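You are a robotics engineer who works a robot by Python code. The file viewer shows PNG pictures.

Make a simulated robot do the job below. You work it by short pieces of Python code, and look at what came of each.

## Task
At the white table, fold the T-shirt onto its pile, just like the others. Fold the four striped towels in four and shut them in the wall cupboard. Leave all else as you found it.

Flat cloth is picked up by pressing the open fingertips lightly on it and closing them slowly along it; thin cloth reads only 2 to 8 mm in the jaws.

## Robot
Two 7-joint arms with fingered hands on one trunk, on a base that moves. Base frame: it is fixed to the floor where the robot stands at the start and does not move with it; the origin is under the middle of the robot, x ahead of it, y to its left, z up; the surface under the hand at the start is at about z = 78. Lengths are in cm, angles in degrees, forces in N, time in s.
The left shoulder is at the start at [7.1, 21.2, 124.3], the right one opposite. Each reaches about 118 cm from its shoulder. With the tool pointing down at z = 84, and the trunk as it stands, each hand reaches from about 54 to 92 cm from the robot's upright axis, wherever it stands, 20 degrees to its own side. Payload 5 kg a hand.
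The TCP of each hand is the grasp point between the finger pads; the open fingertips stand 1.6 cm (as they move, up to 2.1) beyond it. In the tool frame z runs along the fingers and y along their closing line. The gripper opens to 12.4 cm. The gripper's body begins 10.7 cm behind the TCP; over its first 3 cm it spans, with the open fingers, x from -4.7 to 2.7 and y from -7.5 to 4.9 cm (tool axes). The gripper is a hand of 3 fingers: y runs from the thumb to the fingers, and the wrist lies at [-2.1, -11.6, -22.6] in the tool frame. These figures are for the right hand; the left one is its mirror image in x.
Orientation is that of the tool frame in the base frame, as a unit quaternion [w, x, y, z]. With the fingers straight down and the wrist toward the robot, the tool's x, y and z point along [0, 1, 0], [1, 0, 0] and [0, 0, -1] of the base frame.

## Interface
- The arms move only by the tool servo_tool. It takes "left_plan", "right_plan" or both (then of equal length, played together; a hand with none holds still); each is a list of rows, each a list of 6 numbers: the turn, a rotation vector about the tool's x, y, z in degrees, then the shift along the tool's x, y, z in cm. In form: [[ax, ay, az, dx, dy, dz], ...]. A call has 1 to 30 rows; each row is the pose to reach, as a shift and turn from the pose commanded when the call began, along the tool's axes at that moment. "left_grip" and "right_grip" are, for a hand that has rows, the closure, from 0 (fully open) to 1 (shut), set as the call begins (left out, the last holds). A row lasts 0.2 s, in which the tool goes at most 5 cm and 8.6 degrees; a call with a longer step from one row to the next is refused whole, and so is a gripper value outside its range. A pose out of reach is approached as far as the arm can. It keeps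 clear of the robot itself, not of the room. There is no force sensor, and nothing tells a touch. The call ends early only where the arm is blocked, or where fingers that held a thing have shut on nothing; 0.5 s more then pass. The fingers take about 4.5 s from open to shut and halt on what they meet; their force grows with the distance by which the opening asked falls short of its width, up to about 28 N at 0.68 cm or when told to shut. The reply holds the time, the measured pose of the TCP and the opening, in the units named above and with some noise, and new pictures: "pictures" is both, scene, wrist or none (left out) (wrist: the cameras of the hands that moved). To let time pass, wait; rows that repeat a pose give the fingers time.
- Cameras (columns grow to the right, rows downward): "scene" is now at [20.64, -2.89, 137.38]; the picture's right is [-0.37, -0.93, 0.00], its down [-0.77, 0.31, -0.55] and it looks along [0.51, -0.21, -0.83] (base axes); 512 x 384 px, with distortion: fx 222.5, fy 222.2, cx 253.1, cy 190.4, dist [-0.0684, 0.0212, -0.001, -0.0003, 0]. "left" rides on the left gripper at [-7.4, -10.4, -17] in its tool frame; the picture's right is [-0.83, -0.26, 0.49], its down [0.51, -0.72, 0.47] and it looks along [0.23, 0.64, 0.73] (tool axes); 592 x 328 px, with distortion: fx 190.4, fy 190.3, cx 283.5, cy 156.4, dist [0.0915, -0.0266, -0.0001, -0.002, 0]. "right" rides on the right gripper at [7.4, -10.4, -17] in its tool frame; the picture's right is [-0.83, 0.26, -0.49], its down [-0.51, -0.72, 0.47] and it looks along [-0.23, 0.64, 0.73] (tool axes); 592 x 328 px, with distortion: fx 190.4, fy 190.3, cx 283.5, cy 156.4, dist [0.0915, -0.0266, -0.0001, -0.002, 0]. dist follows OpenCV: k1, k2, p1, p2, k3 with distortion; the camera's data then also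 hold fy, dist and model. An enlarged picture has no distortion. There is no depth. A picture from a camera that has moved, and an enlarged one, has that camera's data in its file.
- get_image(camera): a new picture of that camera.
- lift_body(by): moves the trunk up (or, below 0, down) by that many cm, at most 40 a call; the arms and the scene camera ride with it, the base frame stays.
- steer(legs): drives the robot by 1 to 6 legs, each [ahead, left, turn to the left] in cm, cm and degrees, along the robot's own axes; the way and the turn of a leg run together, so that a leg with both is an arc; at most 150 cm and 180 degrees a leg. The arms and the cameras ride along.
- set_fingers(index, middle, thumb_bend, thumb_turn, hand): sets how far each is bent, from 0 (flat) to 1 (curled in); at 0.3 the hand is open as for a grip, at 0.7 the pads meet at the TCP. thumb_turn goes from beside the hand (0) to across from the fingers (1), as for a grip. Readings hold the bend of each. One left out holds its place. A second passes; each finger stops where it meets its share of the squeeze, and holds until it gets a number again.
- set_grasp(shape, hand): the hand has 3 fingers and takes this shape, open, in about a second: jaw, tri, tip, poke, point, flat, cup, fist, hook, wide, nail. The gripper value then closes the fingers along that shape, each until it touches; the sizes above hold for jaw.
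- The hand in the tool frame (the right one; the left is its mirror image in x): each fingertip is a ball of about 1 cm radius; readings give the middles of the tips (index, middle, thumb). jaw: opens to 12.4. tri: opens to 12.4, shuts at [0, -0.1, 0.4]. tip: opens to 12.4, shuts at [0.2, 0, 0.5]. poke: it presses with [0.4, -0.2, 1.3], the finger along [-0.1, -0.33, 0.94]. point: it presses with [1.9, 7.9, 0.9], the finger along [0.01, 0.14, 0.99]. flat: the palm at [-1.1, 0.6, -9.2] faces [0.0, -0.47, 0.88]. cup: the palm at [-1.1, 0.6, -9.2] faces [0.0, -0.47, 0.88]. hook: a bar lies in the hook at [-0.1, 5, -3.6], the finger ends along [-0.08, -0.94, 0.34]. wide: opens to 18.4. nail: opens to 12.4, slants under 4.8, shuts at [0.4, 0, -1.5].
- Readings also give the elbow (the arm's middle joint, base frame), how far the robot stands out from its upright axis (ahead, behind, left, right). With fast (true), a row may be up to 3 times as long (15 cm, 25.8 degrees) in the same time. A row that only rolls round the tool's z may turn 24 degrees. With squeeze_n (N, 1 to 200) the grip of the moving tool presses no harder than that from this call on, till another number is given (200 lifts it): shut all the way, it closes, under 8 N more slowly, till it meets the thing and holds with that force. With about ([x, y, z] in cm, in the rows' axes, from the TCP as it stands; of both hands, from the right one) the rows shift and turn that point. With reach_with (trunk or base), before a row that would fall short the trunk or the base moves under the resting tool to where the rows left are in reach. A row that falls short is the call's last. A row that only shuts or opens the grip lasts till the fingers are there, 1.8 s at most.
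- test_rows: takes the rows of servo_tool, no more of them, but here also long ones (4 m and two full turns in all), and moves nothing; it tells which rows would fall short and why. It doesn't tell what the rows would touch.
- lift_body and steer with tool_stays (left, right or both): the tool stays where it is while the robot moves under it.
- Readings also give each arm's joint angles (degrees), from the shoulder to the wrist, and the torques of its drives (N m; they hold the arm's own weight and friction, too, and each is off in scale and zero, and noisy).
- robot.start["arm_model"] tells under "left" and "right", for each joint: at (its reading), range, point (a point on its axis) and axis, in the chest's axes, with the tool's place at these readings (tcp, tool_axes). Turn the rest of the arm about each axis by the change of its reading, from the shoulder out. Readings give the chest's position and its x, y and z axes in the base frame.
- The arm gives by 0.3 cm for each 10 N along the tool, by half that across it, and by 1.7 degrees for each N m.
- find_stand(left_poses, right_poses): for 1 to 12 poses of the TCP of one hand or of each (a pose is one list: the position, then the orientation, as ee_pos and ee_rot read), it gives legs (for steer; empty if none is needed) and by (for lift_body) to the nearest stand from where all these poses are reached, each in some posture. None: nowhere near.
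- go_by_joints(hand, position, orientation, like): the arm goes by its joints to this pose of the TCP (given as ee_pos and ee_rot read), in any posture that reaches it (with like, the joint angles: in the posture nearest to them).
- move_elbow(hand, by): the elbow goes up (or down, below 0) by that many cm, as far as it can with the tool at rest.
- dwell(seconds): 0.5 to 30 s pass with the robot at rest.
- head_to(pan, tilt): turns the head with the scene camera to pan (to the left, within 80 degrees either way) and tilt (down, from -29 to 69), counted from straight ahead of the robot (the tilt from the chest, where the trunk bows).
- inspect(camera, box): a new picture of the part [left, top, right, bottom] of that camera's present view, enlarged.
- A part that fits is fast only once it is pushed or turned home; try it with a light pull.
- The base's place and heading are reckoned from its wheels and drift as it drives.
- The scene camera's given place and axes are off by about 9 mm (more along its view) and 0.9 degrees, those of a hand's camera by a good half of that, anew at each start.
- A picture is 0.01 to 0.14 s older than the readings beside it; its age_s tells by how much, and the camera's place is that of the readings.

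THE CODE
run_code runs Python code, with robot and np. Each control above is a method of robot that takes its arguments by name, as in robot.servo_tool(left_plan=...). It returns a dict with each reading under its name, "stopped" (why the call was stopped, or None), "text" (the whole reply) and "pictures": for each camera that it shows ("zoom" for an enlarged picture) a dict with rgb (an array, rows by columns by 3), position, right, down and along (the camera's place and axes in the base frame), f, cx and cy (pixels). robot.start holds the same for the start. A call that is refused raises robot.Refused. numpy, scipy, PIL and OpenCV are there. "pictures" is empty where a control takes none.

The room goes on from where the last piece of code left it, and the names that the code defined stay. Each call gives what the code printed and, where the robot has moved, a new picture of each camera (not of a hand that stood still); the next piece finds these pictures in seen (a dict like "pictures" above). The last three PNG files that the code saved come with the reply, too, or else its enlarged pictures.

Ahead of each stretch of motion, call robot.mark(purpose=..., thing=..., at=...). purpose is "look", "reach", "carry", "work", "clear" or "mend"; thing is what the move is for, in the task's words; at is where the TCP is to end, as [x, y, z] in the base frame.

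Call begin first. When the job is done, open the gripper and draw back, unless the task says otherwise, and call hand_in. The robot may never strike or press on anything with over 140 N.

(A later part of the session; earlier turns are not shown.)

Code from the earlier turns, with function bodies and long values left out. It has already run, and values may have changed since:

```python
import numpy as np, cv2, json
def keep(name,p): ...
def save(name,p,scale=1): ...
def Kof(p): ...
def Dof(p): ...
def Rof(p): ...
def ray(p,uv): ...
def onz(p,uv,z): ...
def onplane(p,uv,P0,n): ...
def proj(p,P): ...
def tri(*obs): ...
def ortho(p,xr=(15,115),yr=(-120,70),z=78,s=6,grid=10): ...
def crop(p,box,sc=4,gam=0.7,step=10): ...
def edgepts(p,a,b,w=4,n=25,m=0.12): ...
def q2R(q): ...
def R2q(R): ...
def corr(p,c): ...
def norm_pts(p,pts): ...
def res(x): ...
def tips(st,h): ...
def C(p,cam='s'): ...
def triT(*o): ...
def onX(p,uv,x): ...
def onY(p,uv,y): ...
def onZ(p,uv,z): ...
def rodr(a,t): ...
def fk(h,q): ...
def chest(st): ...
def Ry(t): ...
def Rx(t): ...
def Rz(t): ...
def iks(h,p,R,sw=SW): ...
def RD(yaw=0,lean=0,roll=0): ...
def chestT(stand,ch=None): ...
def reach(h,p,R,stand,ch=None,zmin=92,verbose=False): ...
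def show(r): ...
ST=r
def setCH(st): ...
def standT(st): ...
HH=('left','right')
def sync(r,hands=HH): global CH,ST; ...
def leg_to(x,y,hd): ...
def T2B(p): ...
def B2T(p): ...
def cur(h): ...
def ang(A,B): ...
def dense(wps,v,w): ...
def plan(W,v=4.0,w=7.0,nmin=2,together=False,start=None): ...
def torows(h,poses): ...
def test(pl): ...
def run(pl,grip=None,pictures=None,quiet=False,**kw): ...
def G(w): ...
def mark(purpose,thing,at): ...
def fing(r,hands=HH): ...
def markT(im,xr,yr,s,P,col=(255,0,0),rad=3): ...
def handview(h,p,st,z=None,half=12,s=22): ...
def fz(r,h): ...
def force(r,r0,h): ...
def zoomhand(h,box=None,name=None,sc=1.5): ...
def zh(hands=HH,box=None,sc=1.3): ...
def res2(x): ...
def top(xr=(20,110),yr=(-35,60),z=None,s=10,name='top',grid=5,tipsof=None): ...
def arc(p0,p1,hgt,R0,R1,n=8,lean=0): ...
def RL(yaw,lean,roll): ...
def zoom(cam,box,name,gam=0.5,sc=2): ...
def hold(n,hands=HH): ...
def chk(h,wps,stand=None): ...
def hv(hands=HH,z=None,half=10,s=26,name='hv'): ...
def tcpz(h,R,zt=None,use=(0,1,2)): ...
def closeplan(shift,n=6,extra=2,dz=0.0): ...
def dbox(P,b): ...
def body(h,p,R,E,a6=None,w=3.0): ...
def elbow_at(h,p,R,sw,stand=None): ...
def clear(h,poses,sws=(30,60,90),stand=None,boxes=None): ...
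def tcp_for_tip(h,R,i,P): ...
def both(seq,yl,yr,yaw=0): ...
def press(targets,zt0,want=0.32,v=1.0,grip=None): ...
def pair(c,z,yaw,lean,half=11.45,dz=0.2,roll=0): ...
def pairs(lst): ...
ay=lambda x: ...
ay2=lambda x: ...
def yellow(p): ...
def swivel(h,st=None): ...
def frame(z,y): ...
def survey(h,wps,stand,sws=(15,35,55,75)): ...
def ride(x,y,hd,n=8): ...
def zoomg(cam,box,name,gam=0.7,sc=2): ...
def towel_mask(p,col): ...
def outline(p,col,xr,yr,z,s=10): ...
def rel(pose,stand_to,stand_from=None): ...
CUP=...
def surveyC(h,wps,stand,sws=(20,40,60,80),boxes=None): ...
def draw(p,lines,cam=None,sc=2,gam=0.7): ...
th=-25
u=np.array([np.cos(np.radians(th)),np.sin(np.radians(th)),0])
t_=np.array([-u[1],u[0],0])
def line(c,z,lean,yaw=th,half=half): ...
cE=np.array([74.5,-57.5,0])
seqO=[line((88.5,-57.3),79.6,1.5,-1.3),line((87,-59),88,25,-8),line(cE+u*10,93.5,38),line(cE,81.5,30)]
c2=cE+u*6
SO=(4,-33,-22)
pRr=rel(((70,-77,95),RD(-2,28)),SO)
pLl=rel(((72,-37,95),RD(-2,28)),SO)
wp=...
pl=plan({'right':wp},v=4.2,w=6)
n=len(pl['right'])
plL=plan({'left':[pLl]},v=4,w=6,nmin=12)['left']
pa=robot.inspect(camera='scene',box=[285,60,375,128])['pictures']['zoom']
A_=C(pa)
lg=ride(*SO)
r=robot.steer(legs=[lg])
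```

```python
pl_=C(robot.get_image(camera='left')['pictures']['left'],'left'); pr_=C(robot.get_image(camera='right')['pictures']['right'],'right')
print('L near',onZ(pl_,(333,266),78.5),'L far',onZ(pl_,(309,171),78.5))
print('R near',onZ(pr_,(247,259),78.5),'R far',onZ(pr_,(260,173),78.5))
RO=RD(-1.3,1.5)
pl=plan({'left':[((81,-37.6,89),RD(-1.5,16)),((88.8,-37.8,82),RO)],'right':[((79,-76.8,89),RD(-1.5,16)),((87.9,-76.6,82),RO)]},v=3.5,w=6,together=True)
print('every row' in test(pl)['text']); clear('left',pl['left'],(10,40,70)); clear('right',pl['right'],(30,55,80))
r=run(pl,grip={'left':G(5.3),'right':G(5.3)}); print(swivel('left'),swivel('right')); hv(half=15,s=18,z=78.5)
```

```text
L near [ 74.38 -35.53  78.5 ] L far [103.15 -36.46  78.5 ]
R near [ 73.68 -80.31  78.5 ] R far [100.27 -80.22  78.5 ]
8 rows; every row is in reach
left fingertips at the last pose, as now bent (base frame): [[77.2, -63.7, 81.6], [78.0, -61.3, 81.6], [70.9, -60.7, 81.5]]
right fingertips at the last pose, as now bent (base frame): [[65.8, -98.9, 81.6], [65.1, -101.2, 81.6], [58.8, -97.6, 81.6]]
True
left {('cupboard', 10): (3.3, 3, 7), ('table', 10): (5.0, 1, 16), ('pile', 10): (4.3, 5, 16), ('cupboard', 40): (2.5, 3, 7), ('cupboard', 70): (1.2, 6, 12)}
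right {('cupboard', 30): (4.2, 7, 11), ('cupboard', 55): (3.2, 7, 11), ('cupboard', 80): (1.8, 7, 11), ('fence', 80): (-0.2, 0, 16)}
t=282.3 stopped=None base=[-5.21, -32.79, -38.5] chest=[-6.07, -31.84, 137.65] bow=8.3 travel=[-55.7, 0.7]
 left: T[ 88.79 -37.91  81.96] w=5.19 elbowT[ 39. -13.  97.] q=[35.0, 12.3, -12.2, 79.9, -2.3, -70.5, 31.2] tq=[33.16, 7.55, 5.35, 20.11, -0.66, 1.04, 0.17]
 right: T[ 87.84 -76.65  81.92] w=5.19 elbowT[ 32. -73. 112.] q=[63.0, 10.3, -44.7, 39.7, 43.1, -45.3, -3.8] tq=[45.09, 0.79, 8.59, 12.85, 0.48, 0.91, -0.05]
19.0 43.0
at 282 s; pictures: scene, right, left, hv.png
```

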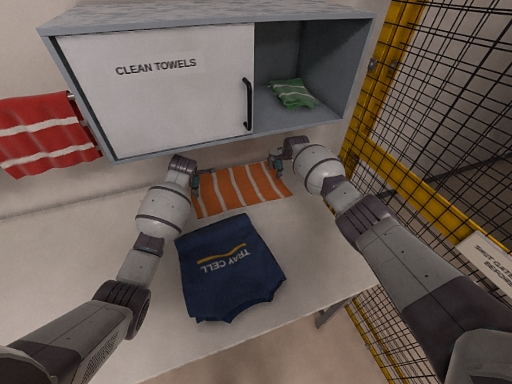

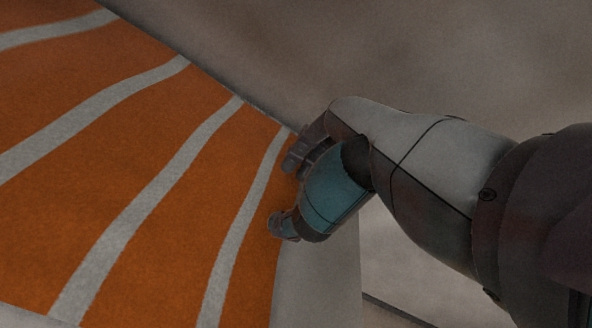

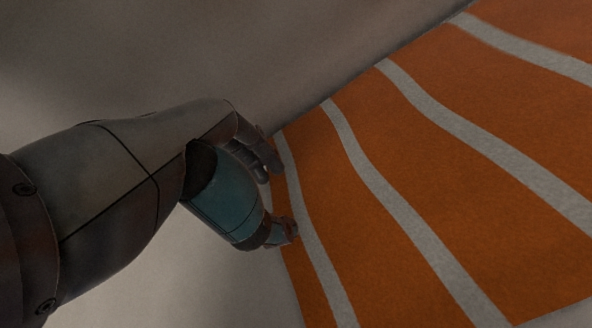

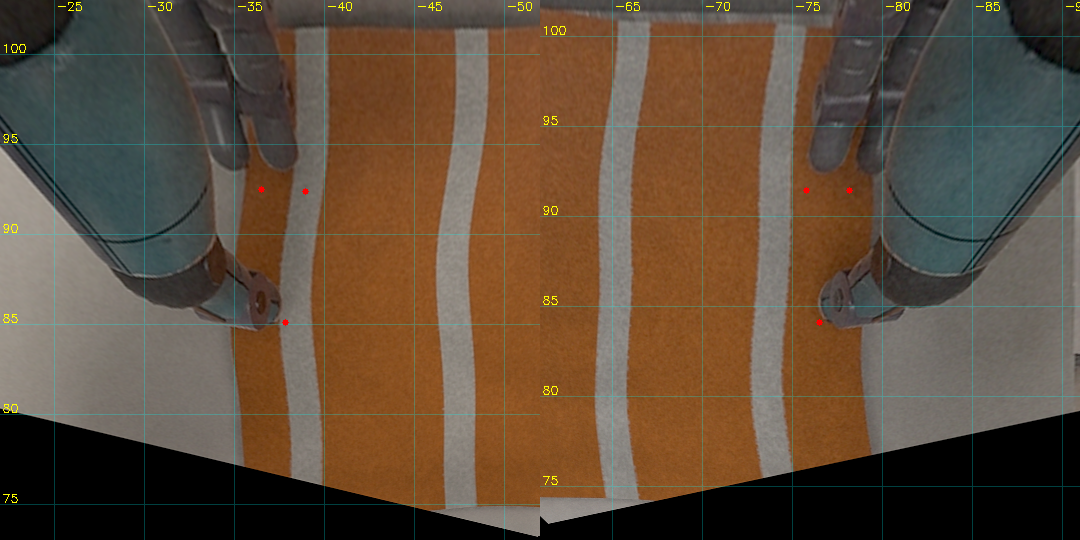

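```python
r=press({'left':((89.0,-38.0),RO),'right':((88.05,-76.5),RO)},{'left':79.1,'right':79.3}); show(r)
```

```text
tip heights [-0.42 -0.38 -0.48]
  tip heights [-0.42 -0.42 -0.42]
 left err=[-0.02 -0.08  0.39] w=5.28 bend=[0.53, 0.53, 0.53, 1.0] tipz=[79.5  79.54 79.48] tool=[[-0.94, 3.64, 0.52], [1.51, 3.65, 0.48], [-0.01, -3.7, 0.38]]
 right err=[-0.   -0.01  0.4 ] w=5.22 bend=[0.53, 0.53, 0.53, 1.0] tipz=[79.69 79.69 79.66] tool=[[0.94, 3.58, 0.51], [-1.43, 3.65, 0.52], [-0.06, -3.7, 0.37]]
t=283.5 stopped=None base=[-5.21, -32.79, -38.5] chest=[-6.25, -31.67, 137.71] bow=8.1 travel=[-55.7, 0.7]
 left: T[ 88.98 -38.08  79.94] w=5.28 elbowT[ 39. -14.  97.] q=[34.9, 11.8, -12.4, 77.0, -2.8, -67.8, 31.6] tq=[26.72, 5.72, 3.61, 15.52, -0.04, 0.1, 0.06]
 right: T[ 88.05 -76.51  80.12] w=5.22 elbowT[ 33. -72. 112.] q=[63.4, 8.4, -44.3, 34.5, 44.0, -42.4, -6.5] tq=[37.1, -1.82, 6.45, 9.69, 0.63, -0.12, -0.09]
at 283 s; pictures: scene, right, left
```

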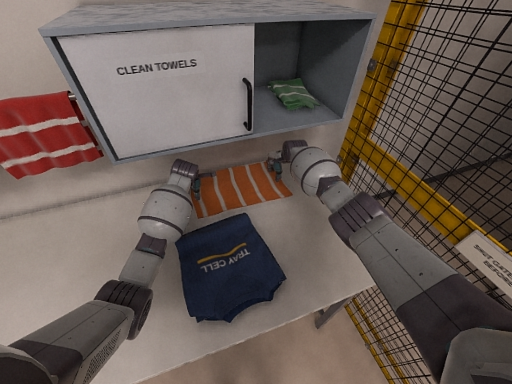

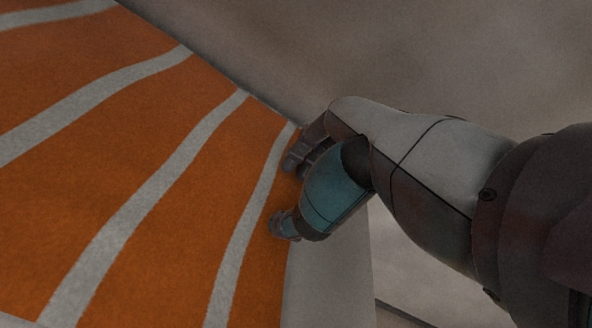

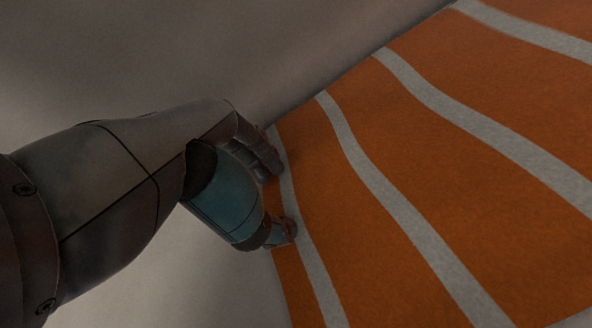

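```python
mark('work','orange striped towel',(66,-75,81.5))
r=run(hold(12),grip={'left':1,'right':1},quiet=True); fing(r); zh()
```

```text
left err=[ 0.02 -0.18  0.48] w=0.0 bend=[0.69, 0.71, 0.7, 1.0] tipz=[79.42 79.37 79.55] tool=[[-0.88, 0.78, 0.64], [1.65, 0.41, 0.66], [0.13, -1.45, 0.44]]
 right err=[0.06 0.15 0.46] w=0.0 bend=[0.7, 0.71, 0.69, 1.0] tipz=[79.74 79.79 79.75] tool=[[0.98, 0.38, 0.45], [-1.6, 0.45, 0.4], [-0.25, -1.39, 0.39]]
at 288 s; pictures: scene, right, left, zh.png
```

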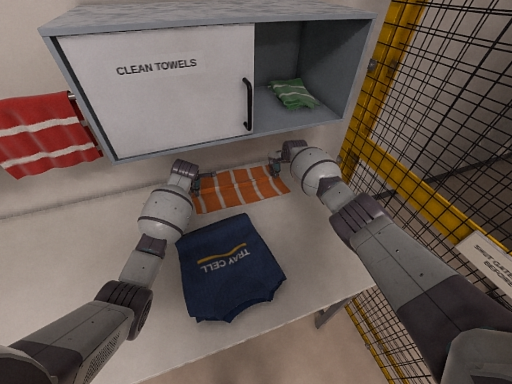

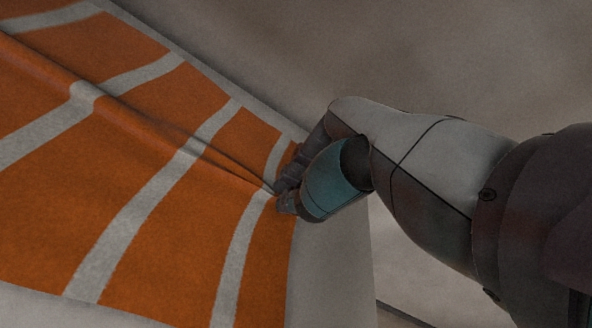

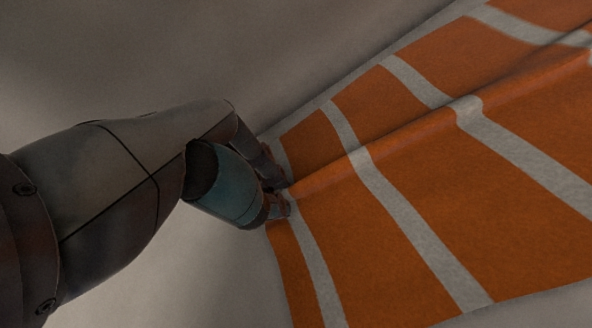

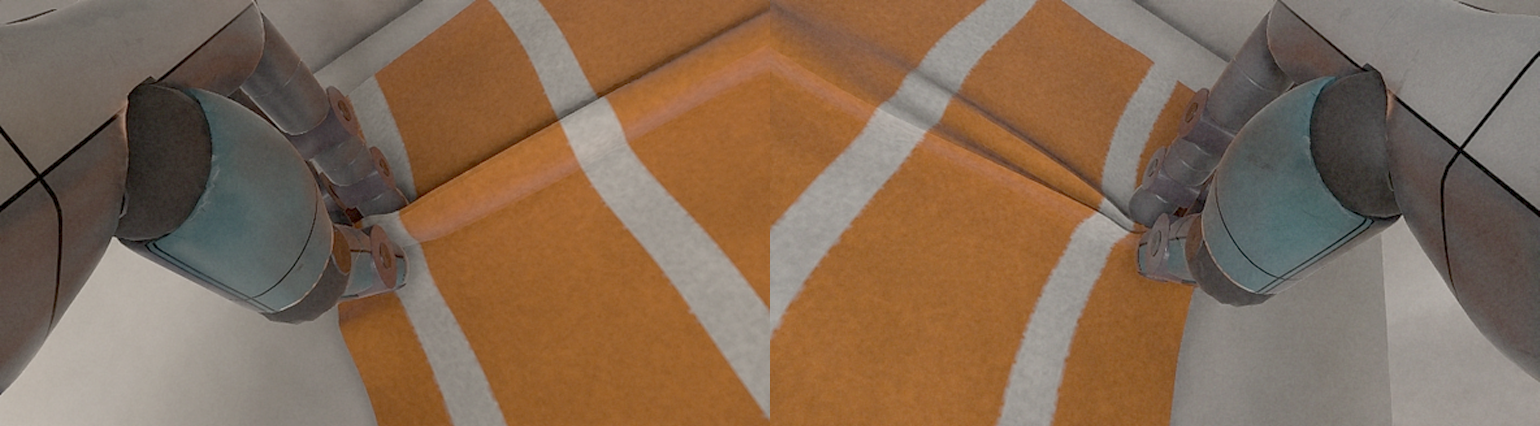

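```python
half=19.35
def seqplan(seq,**kw): return plan({h:[s[h] for s in seq] for h in HH},together=True,**kw)
cE=np.array([74.5,-57.5,0])
seq=[line((88.4,-57.3),83.5,6,-1.3,half),line((87.5,-58.3),88.5,22,-6,half),line(cE+u*11.5,93.5,36,th,half)]
pl=seqplan(seq,v=2.2,w=5); print(len(pl['left']),'every row' in test(pl)['text']); clear('left',pl['left'],(10,40,70)); clear('right',pl['right'],(30,55,80))
r=run(pl); fing(r); print(swivel('left'),swivel('right'))
```

```text
11 rows; every row is in reach
left fingertips at the last pose, as now bent (base frame): [[76.5, -71.0, 93.5], [78.0, -68.9, 93.2], [75.7, -69.1, 92.4]]
right fingertips at the last pose, as now bent (base frame): [[51.6, -98.4, 93.3], [49.9, -100.2, 93.4], [49.8, -98.2, 92.4]]
11 True
left {('cupboard', 10): (5.2, 3, 7), ('table', 10): (5.4, 0, 6), ('pile', 10): (4.3, 3, 16), ('cupboard', 40): (4.3, 6, 7), ('table', 40): (5.4, 0, 6), ('cupboard', 70): (1.2, 2, 12), ('table', 70): (5.4, 0, 6)}
right {('cupboard', 30): (5.2, 0, 11), ('table', 30): (5.5, 0, 6), ('cupboard', 55): (4.2, 1, 11), ('table', 55): (5.5, 0, 6), ('cupboard', 80): (2.6, 1, 11), ('table', 80): (5.5, 0, 6), ('fence', 80): (2.8, 10, 16)}
t=291.1 stopped=None base=[-5.21, -32.8, -38.5] chest=[-5.99, -31.86, 137.65] bow=8.3 travel=[-55.7, 0.7]
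 left: T[ 93.2  -44.95  93.53] w=0.0 elbowT[39. -7. 98.] q=[32.8, 20.9, -20.3, 87.4, 0.8, -34.2, 27.0] tq=[30.62, 12.16, 9.59, 19.05, -0.63, 1.43, 0.31]
 right: T[ 76.78 -79.99  93.54] w=0.0 elbowT[ 12. -71.  96.] q=[30.5, 16.3, -21.8, 91.7, -14.6, -41.5, 38.3] tq=[29.52, 4.85, 10.03, 16.89, -0.72, 0.81, -0.06]
 left err=[ 0.1  -0.13  0.03] w=0.0 bend=[0.68, 0.71, 0.7, 1.0] tipz=[93.58 93.24 92.46] tool=[[-0.83, 0.93, 0.61], [1.65, 0.41, 0.66], [-0.01, -1.3, 0.38]]
 right err=[ 0.04 -0.09  0.04] w=0.0 bend=[0.7, 0.71, 0.69, 1.0] tipz=[93.38 93.44 92.49] tool=[[0.91, 0.41, 0.5], [-1.54, 0.58, 0.54], [-0.18, -1.31, 0.35]]
32.0 24.0
at 291 s; pictures: scene, right, left
```

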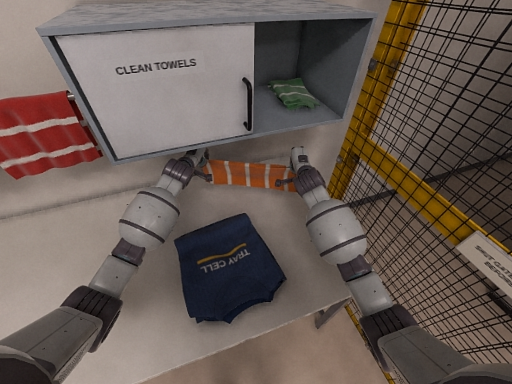

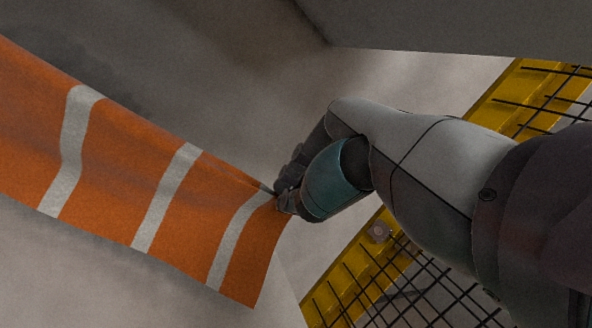

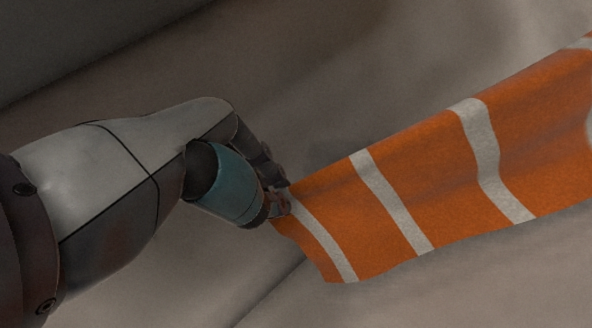

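```python
seq=[line(cE+u*9,90,35,th,half),line(cE+u*4.8,85.3,33,th,half),line(cE+u*1,82.2,30,th,half),line(cE-u*1.5,81.4,30,th,half)]
pl=seqplan(seq,v=1.8,w=5); print(len(pl['left']),'every row' in test(pl)['text']); clear('left',pl['left'],(20,45)); clear('right',pl['right'],(25,55))
r=run(pl); fing(r); S9=top(xr=(58,106),yr=(-92,-28),s=14)
```

```text
12 rows; every row is in reach
left fingertips at the last pose, as now bent (base frame): [[66.9, -62.4, 81.3], [68.2, -60.2, 81.1], [65.9, -60.5, 80.4]]
right fingertips at the last pose, as now bent (base frame): [[41.8, -89.8, 81.2], [40.4, -91.6, 81.3], [40.0, -89.5, 80.4]]
12 True
left {('table', 20): (3.9, 11, 6), ('pile', 20): (0.9, 10, 12), ('cupboard', 45): (5.1, 0, 7), ('table', 45): (3.9, 11, 6), ('pile', 45): (2.3, 11, 9)}
right {('table', 25): (3.9, 11, 6), ('pile', 25): (2.9, 11, 0), ('table', 55): (3.9, 11, 6), ('pile', 55): (2.9, 11, 0)}
t=296.0 stopped=None base=[-5.21, -32.8, -38.5] chest=[-5.95, -31.87, 137.61] bow=8.5 travel=[-55.7, 0.7]
 left: T[ 81.4  -39.4   81.38] w=0.0 elbowT[28. -1. 94.] q=[16.5, 22.7, -18.0, 95.8, -3.1, -32.8, 29.7] tq=[21.93, 12.93, 9.07, 19.5, -0.36, 1.32, 0.17]
 right: T[ 65.01 -74.4   81.35] w=0.0 elbowT[  1. -67.  92.] q=[14.9, 16.8, -21.5, 99.2, -20.7, -41.2, 42.4] tq=[20.35, 4.64, 8.12, 16.38, -0.5, 0.61, -0.04]
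 left err=[ 0.08 -0.07 -0.02] w=0.0 bend=[0.68, 0.71, 0.7, 1.0] tipz=[81.32 81.01 80.4 ] tool=[[-0.83, 0.93, 0.61], [1.65, 0.41, 0.66], [-0.01, -1.3, 0.38]]
 right err=[ 0.05  0.01 -0.05] w=0.0 bend=[0.7, 0.71, 0.69, 1.0] tipz=[81.12 81.19 80.39] tool=[[0.91, 0.41, 0.5], [-1.57, 0.51, 0.48], [-0.18, -1.31, 0.35]]
at 296 s; pictures: scene, right, left, top.png
```

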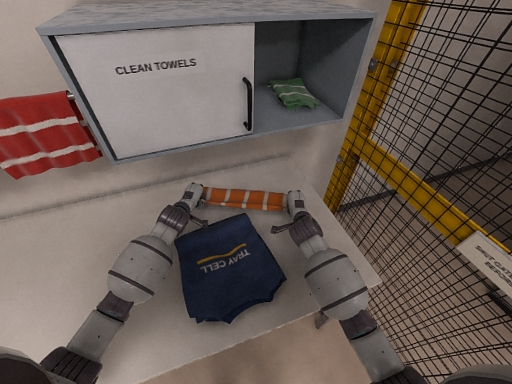

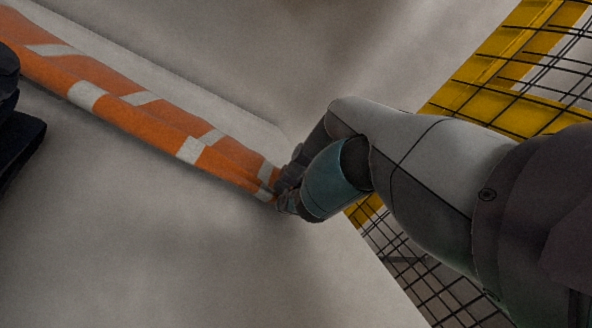

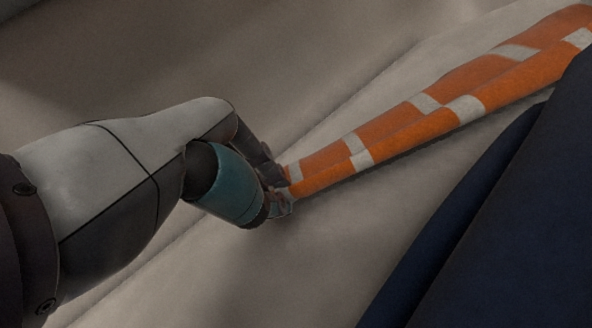

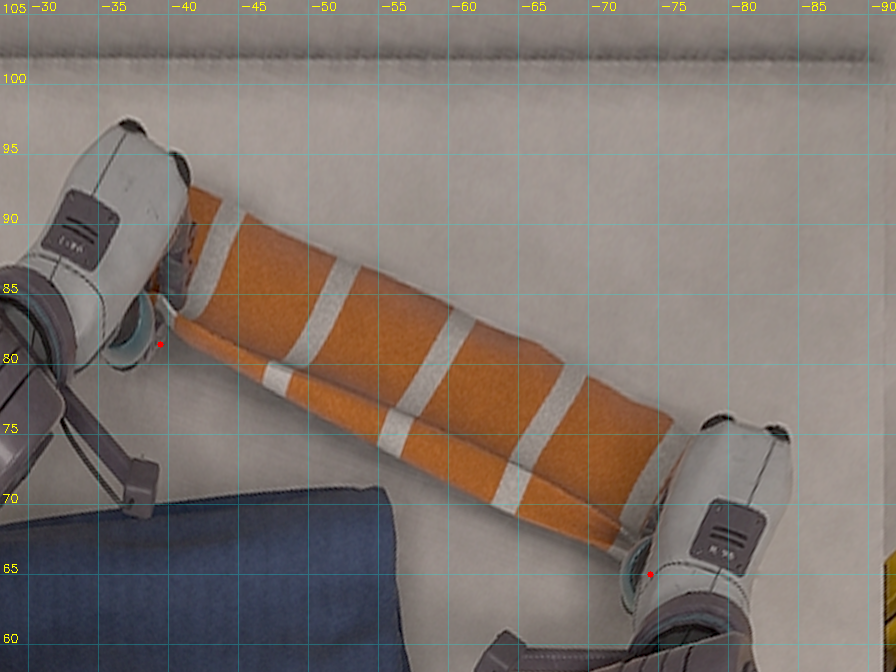

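```python
mark('clear','orange striped towel',(62,-73,88))
seq=[line(cE-u*3.3,81.6,30,th,half)]
pl=seqplan(seq,v=0.3,w=5,nmin=7); r=run(pl,grip={'left':G(4),'right':G(4)},quiet=True); fing(r); zh()
S9=top(xr=(58,106),yr=(-92,-28),s=14)
```

```text
left err=[ 0.02 -0.02 -0.04] w=3.99 bend=[0.57, 0.57, 0.57, 1.0] tipz=[82.55 82.68 79.65] tool=[[-0.68, 2.99, 0.59], [1.58, 3.03, 0.45], [-0.05, -3.11, 0.41]]
 right err=[-0.02 -0.06  0.  ] w=4.08 bend=[0.57, 0.57, 0.56, 1.0] tipz=[82.71 82.74 79.8 ] tool=[[0.82, 2.99, 0.44], [-1.62, 3.03, 0.43], [-0.02, -3.13, 0.27]]
at 299 s; pictures: scene, right, left, zh.png, top.png
```

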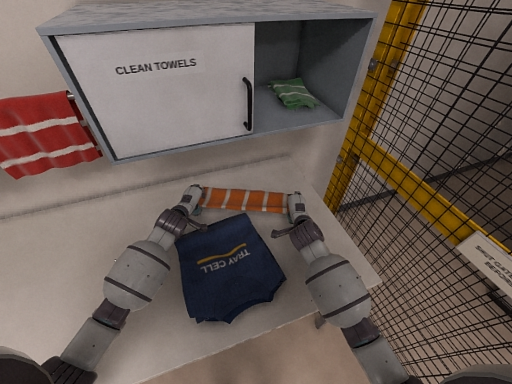

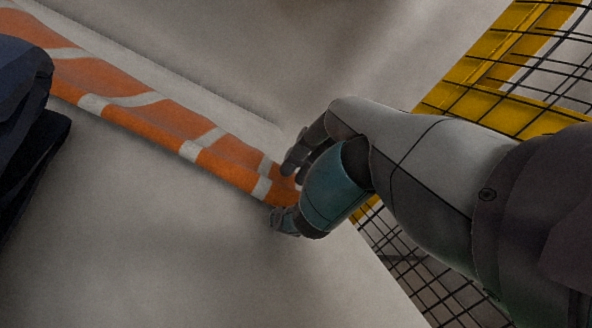

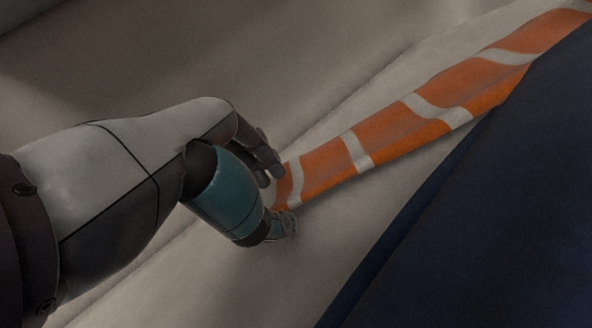

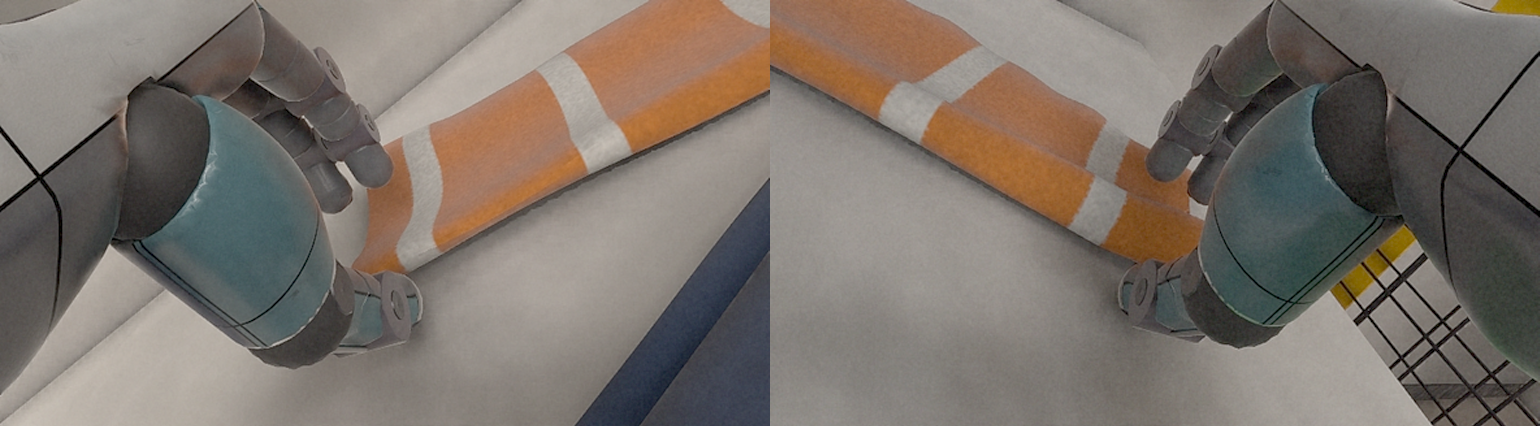

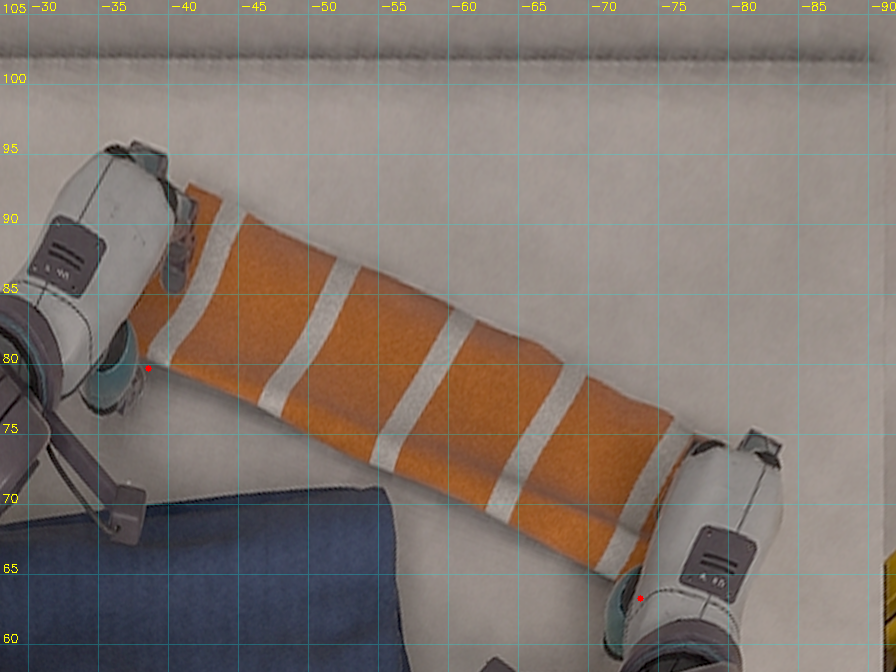

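```python
mark('reach','orange striped towel',(76.6,-58.9,80))
t2=np.array([np.cos(np.radians(64)),np.sin(np.radians(64)),0]); c2=np.array([77.1,-57.8,0])-1.2*t2; R2=RD(64,1.5)
pl=plan({'right':[(cur('right')[0]+[0,0,4.5],RD(-22,28)),((69,-67,88),RD(20,14)),((c2[0],c2[1],84),R2)],
         'left':[(cur('left')[0]+[-0.5,0.5,6],RD(-25,30)),((72,-27,92),RD(-18,30)),((62,-14,96),RD(-12,30))]},v=3.5,w=7,together=True)
print(len(pl['left']),'every row' in test(pl)['text']); clear('left',pl['left'],(20,45,70)); clear('right',pl['right'],(25,55,80))
r=run(pl,grip={'right':G(6)}); print(swivel('left'),swivel('right')); hv(['right'],half=16,s=26,z=79.3)
S9=top(xr=(58,106),yr=(-92,-28),s=14,z=79.2)
```

```text
16 rows; every row is in reach
left fingertips at the last pose, as now bent (base frame): [[57.5, -33.4, 97.1], [58.7, -31.2, 97.1], [53.2, -30.1, 94.1]]
right fingertips at the last pose, as now bent (base frame): [[57.9, -75.7, 83.6], [59.7, -77.3, 83.6], [54.4, -80.7, 83.6]]
16 True
left {('table', 20): (5.2, 0, 16), ('pile', 20): (2.1, 0, 12), ('table', 45): (5.5, 0, 6), ('pile', 45): (3.0, 0, 2), ('table', 70): (5.5, 0, 6), ('pile', 70): (3.0, 0, 2)}
right {('cupboard', 25): (2.7, 12, 7), ('table', 25): (5.3, 0, 6), ('pile', 25): (4.2, 0, 0), ('cupboard', 55): (2.9, 12, 7), ('table', 55): (5.3, 0, 6), ('pile', 55): (4.2, 0, 0), ('cupboard', 80): (2.2, 15, 11), ('table', 80): (5.3, 0, 6), ('fence', 80): (0.4, 5, 16), ('pile', 80): (4.2, 0, 0)}
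t=302.5 stopped=None base=[-5.21, -32.8, -38.5] chest=[-6.01, -31.87, 137.63] bow=8.4 travel=[-55.7, 0.7]
 left: T[ 62.04 -14.08  96.01] w=3.99 elbowT[  7.  19. 102.] q=[-23.5, 33.8, 11.9, 137.5, -0.2, -45.4, 38.8] tq=[1.54, 18.28, 8.94, 18.14, -0.73, 1.29, 0.28]
 right: T[ 76.54 -58.95  83.92] w=5.91 elbowT[ 30. -77. 112.] q=[62.5, 16.6, -59.5, 58.1, 85.1, -64.3, -61.2] tq=[41.92, -0.35, 12.83, 11.26, 1.43, 0.11, -0.13]
71.0 54.0
at 303 s; pictures: scene, right, left, hv.png, top.png
```

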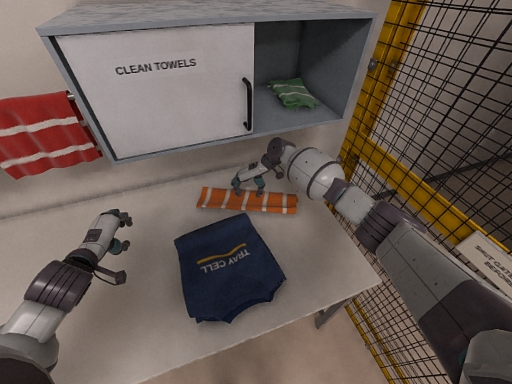

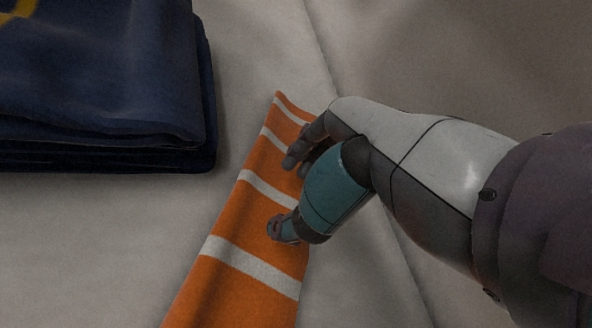

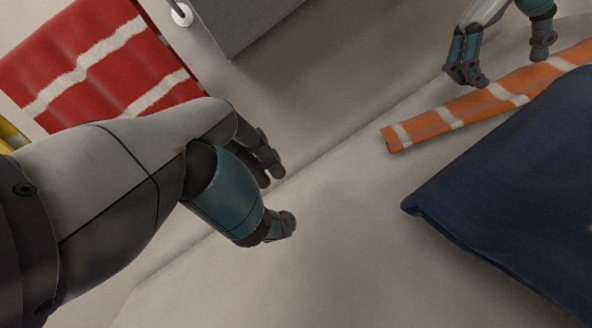

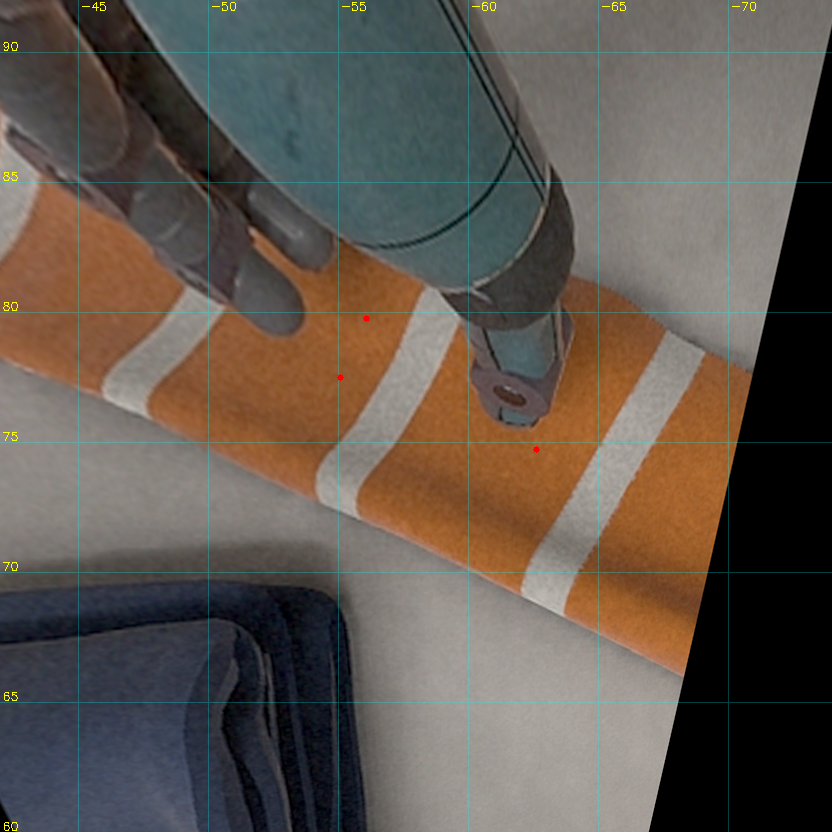

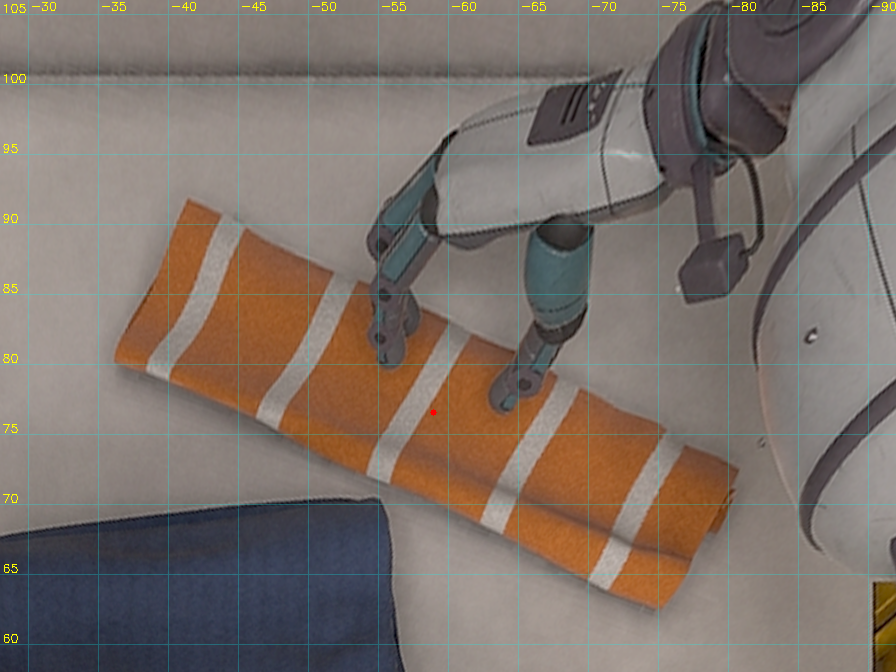

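```python
zoomg('scene',[255,175,320,225],'z1'); zoomg('left',[365,100,465,165],'z2'); zoomg('scene',[185,170,250,220],'z3')
```

```text
at 303 s; pictures: z1.png, z2.png, z3.png
```

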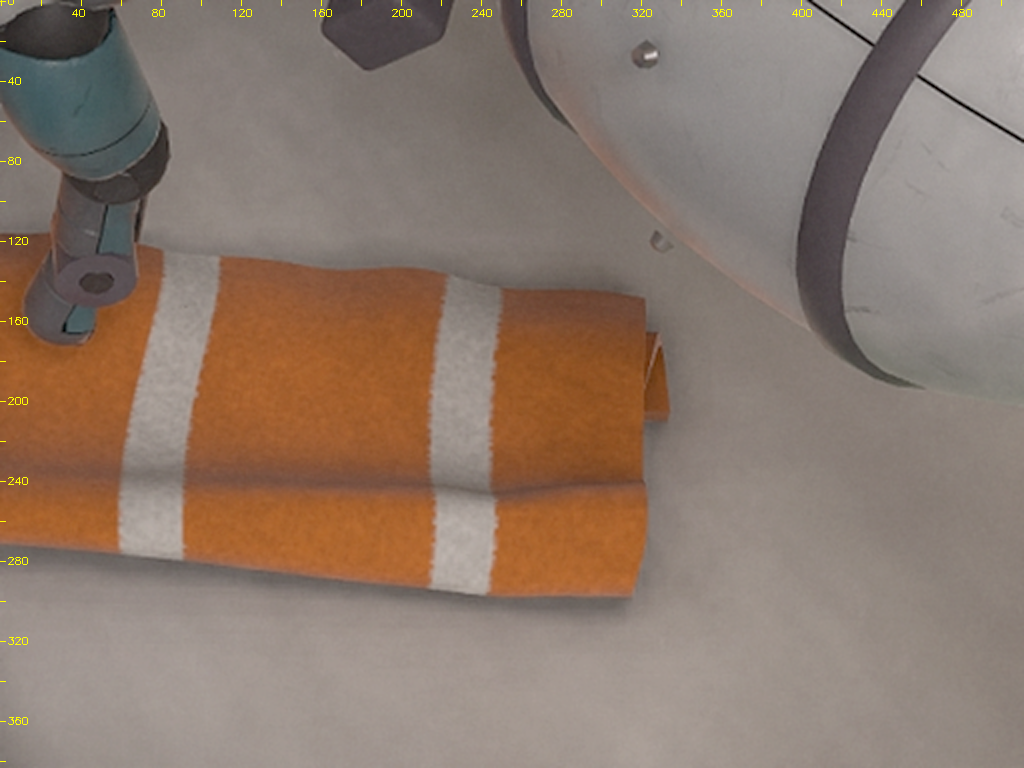

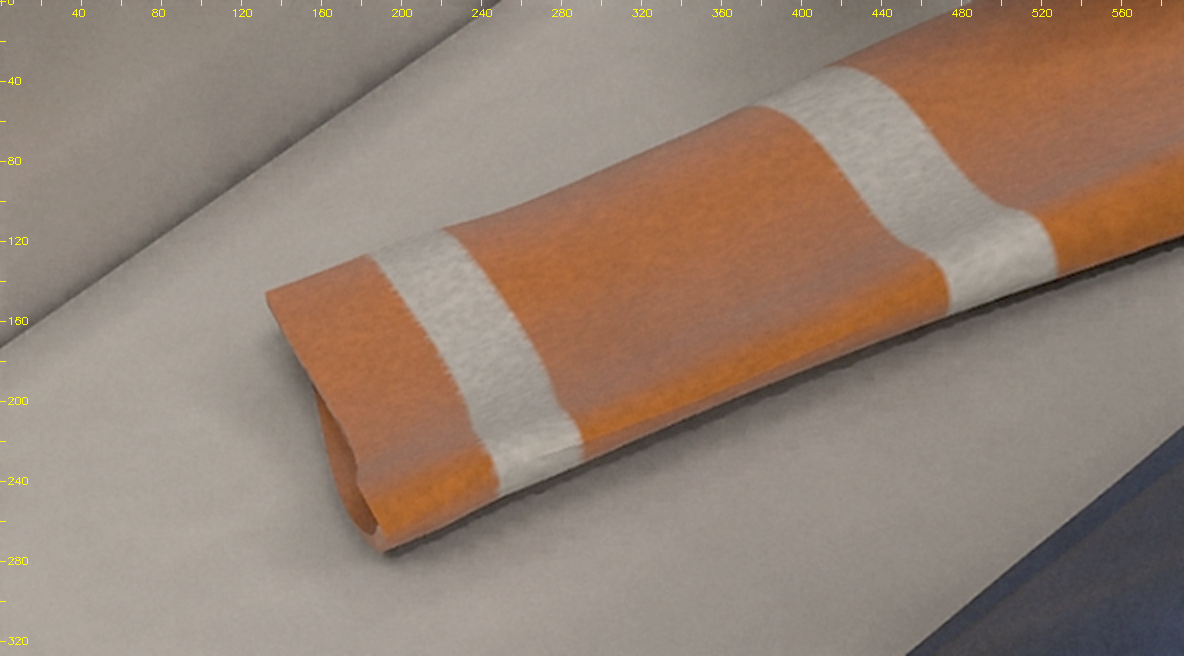

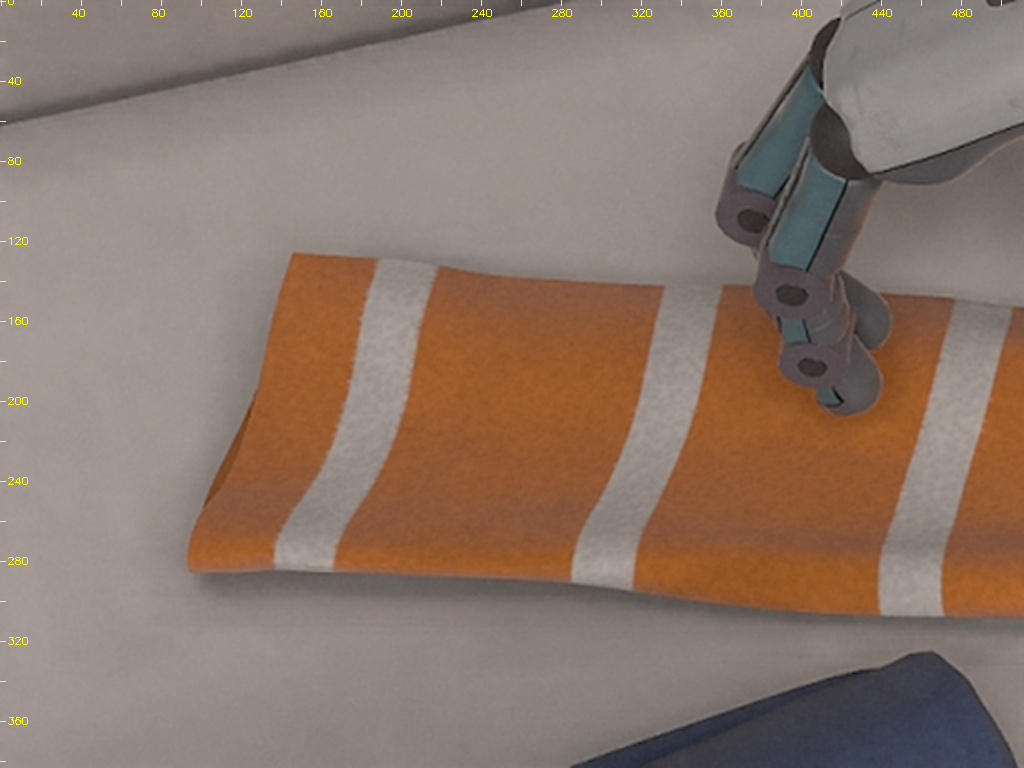

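```python
mark('mend','orange striped towel',(64.6,-72.7,79.7))
Rg=RD(th,6.5); gl=np.array([79.2,-38.8,0])+u*1.0; gr=np.array([63.7,-72.3,0])+u*1.0
pl=plan({'right':[((72,-65,87),RD(25,8)),((gr[0],gr[1],84),Rg)],
         'left':[((73,-29,91),RD(-20,20)),((gl[0],gl[1],84),Rg)]},v=3.5,w=7.5,together=True)
print(len(pl['left']),'every row' in test(pl)['text']); clear('left',pl['left'],(20,45,70)); clear('right',pl['right'],(25,55,80))
r=run(pl,grip={'right':G(4.5),'left':G(4.5)}); print(swivel('left'),swivel('right')); hv(half=11,s=26,z=79.0)
```

```text
14 rows; every row is in reach
left fingertips at the last pose, as now bent (base frame): [[67.2, -63.3, 83.8], [68.8, -61.5, 83.8], [63.2, -58.6, 83.3]]
right fingertips at the last pose, as now bent (base frame): [[44.5, -90.3, 84.0], [43.0, -92.1, 84.0], [38.0, -85.6, 83.3]]
14 True
left {('cupboard', 20): (4.8, 9, 7), ('table', 20): (5.5, 7, 16), ('pile', 20): (5.4, 8, 6), ('cupboard', 45): (3.9, 9, 7), ('pile', 45): (5.4, 8, 6), ('cupboard', 70): (3.3, 9, 7), ('pile', 70): (5.4, 8, 6)}
right {('cupboard', 25): (2.5, 2, 7), ('cupboard', 55): (2.7, 2, 7), ('cupboard', 80): (2.7, 2, 7), ('fence', 80): (1.6, 11, 16)}
t=305.8 stopped=None base=[-5.21, -32.79, -38.5] chest=[-6.0, -31.83, 137.62] bow=8.4 travel=[-55.7, 0.7]
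 left: T[ 80.14 -39.23  84.01] w=4.35 elbowT[37. -1. 97.] q=[27.8, 26.3, -23.0, 96.9, 15.9, -63.5, 22.8] tq=[27.58, 11.79, 9.39, 17.93, -0.53, 1.22, 0.29]
 right: T[ 64.66 -72.73  84.02] w=4.38 elbowT[  9. -83. 102.] q=[36.3, 32.4, -44.3, 100.2, 9.7, -67.9, 50.6] tq=[28.15, 9.21, 13.34, 13.25, -0.74, 0.51, -0.03]
38.0 48.0
at 306 s; pictures: scene, right, left, hv.png
```

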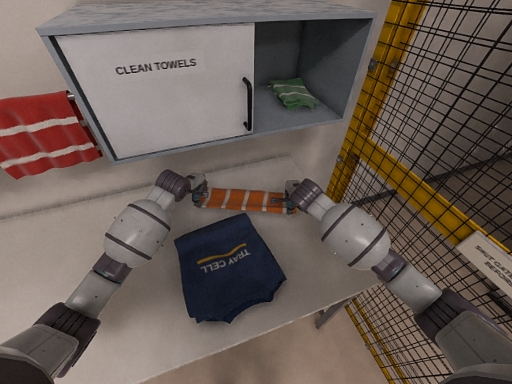

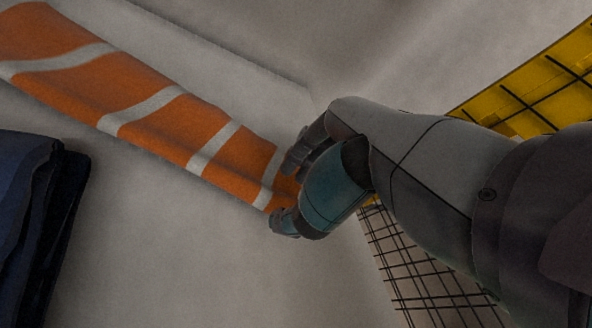

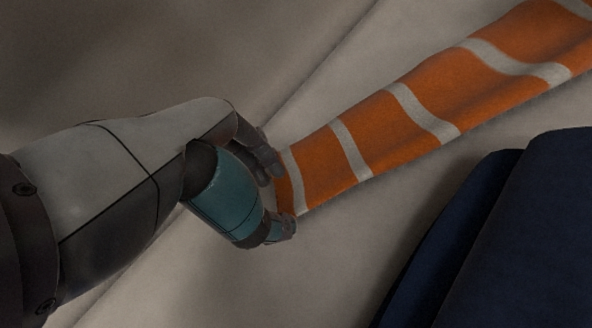

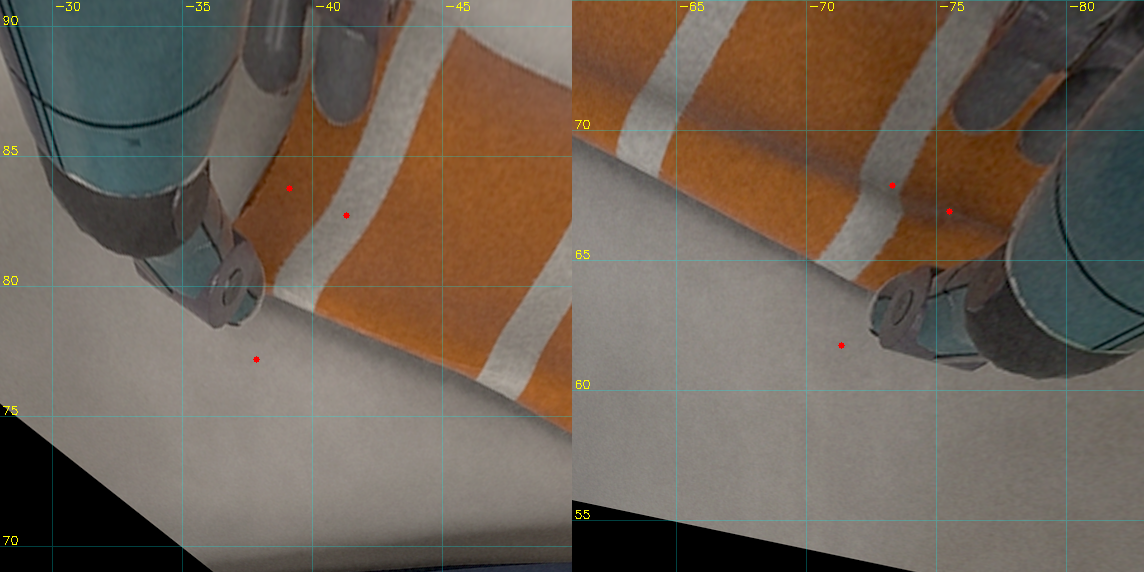

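```python
gl2=gl+u*0.3-t_*0.3; gr2=gr+u*0.3
r=press({'left':(gl2[:2],Rg),'right':(gr2[:2],Rg)},{'left':79.2,'right':79.45},v=1.4)
ok=all(abs((B2T(r[h+'_ee_pos'])-cur(h)[0])[2])<0.7 for h in HH)
if ok:
    r=run(hold(10),grip={'left':1,'right':1},quiet=True); fing(r); zh()
```

```text
tip heights [-0.19 -0.13 -0.8 ]
  tip heights [-0.15 -0.16 -0.79]
 left err=[-0.03 -0.01  0.37] w=4.44 bend=[0.56, 0.55, 0.56, 1.0] tipz=[79.86 79.93 79.37] tool=[[-0.79, 3.2, 0.56], [1.64, 3.18, 0.49], [0.09, -3.33, 0.34]]
 right err=[-0.04  0.08  0.41] w=4.41 bend=[0.56, 0.56, 0.55, 1.0] tipz=[80.18 80.17 79.65] tool=[[0.84, 3.17, 0.51], [-1.57, 3.15, 0.52], [-0.02, -3.35, 0.32]]
 left err=[ 0.07 -0.09  0.4 ] w=0.0 bend=[0.7, 0.71, 0.68, 1.0] tipz=[79.59 79.76 79.54] tool=[[-0.88, 0.64, 0.59], [1.58, 0.46, 0.4], [-0.14, -1.49, 0.39]]
 right err=[0.06 0.06 0.42] w=0.0 bend=[0.69, 0.71, 0.69, 1.0] tipz=[79.9  79.92 79.71] tool=[[0.93, 0.45, 0.51], [-1.66, 0.4, 0.48], [0.09, -1.43, 0.48]]
at 311 s; pictures: scene, right, left, zh.png
```

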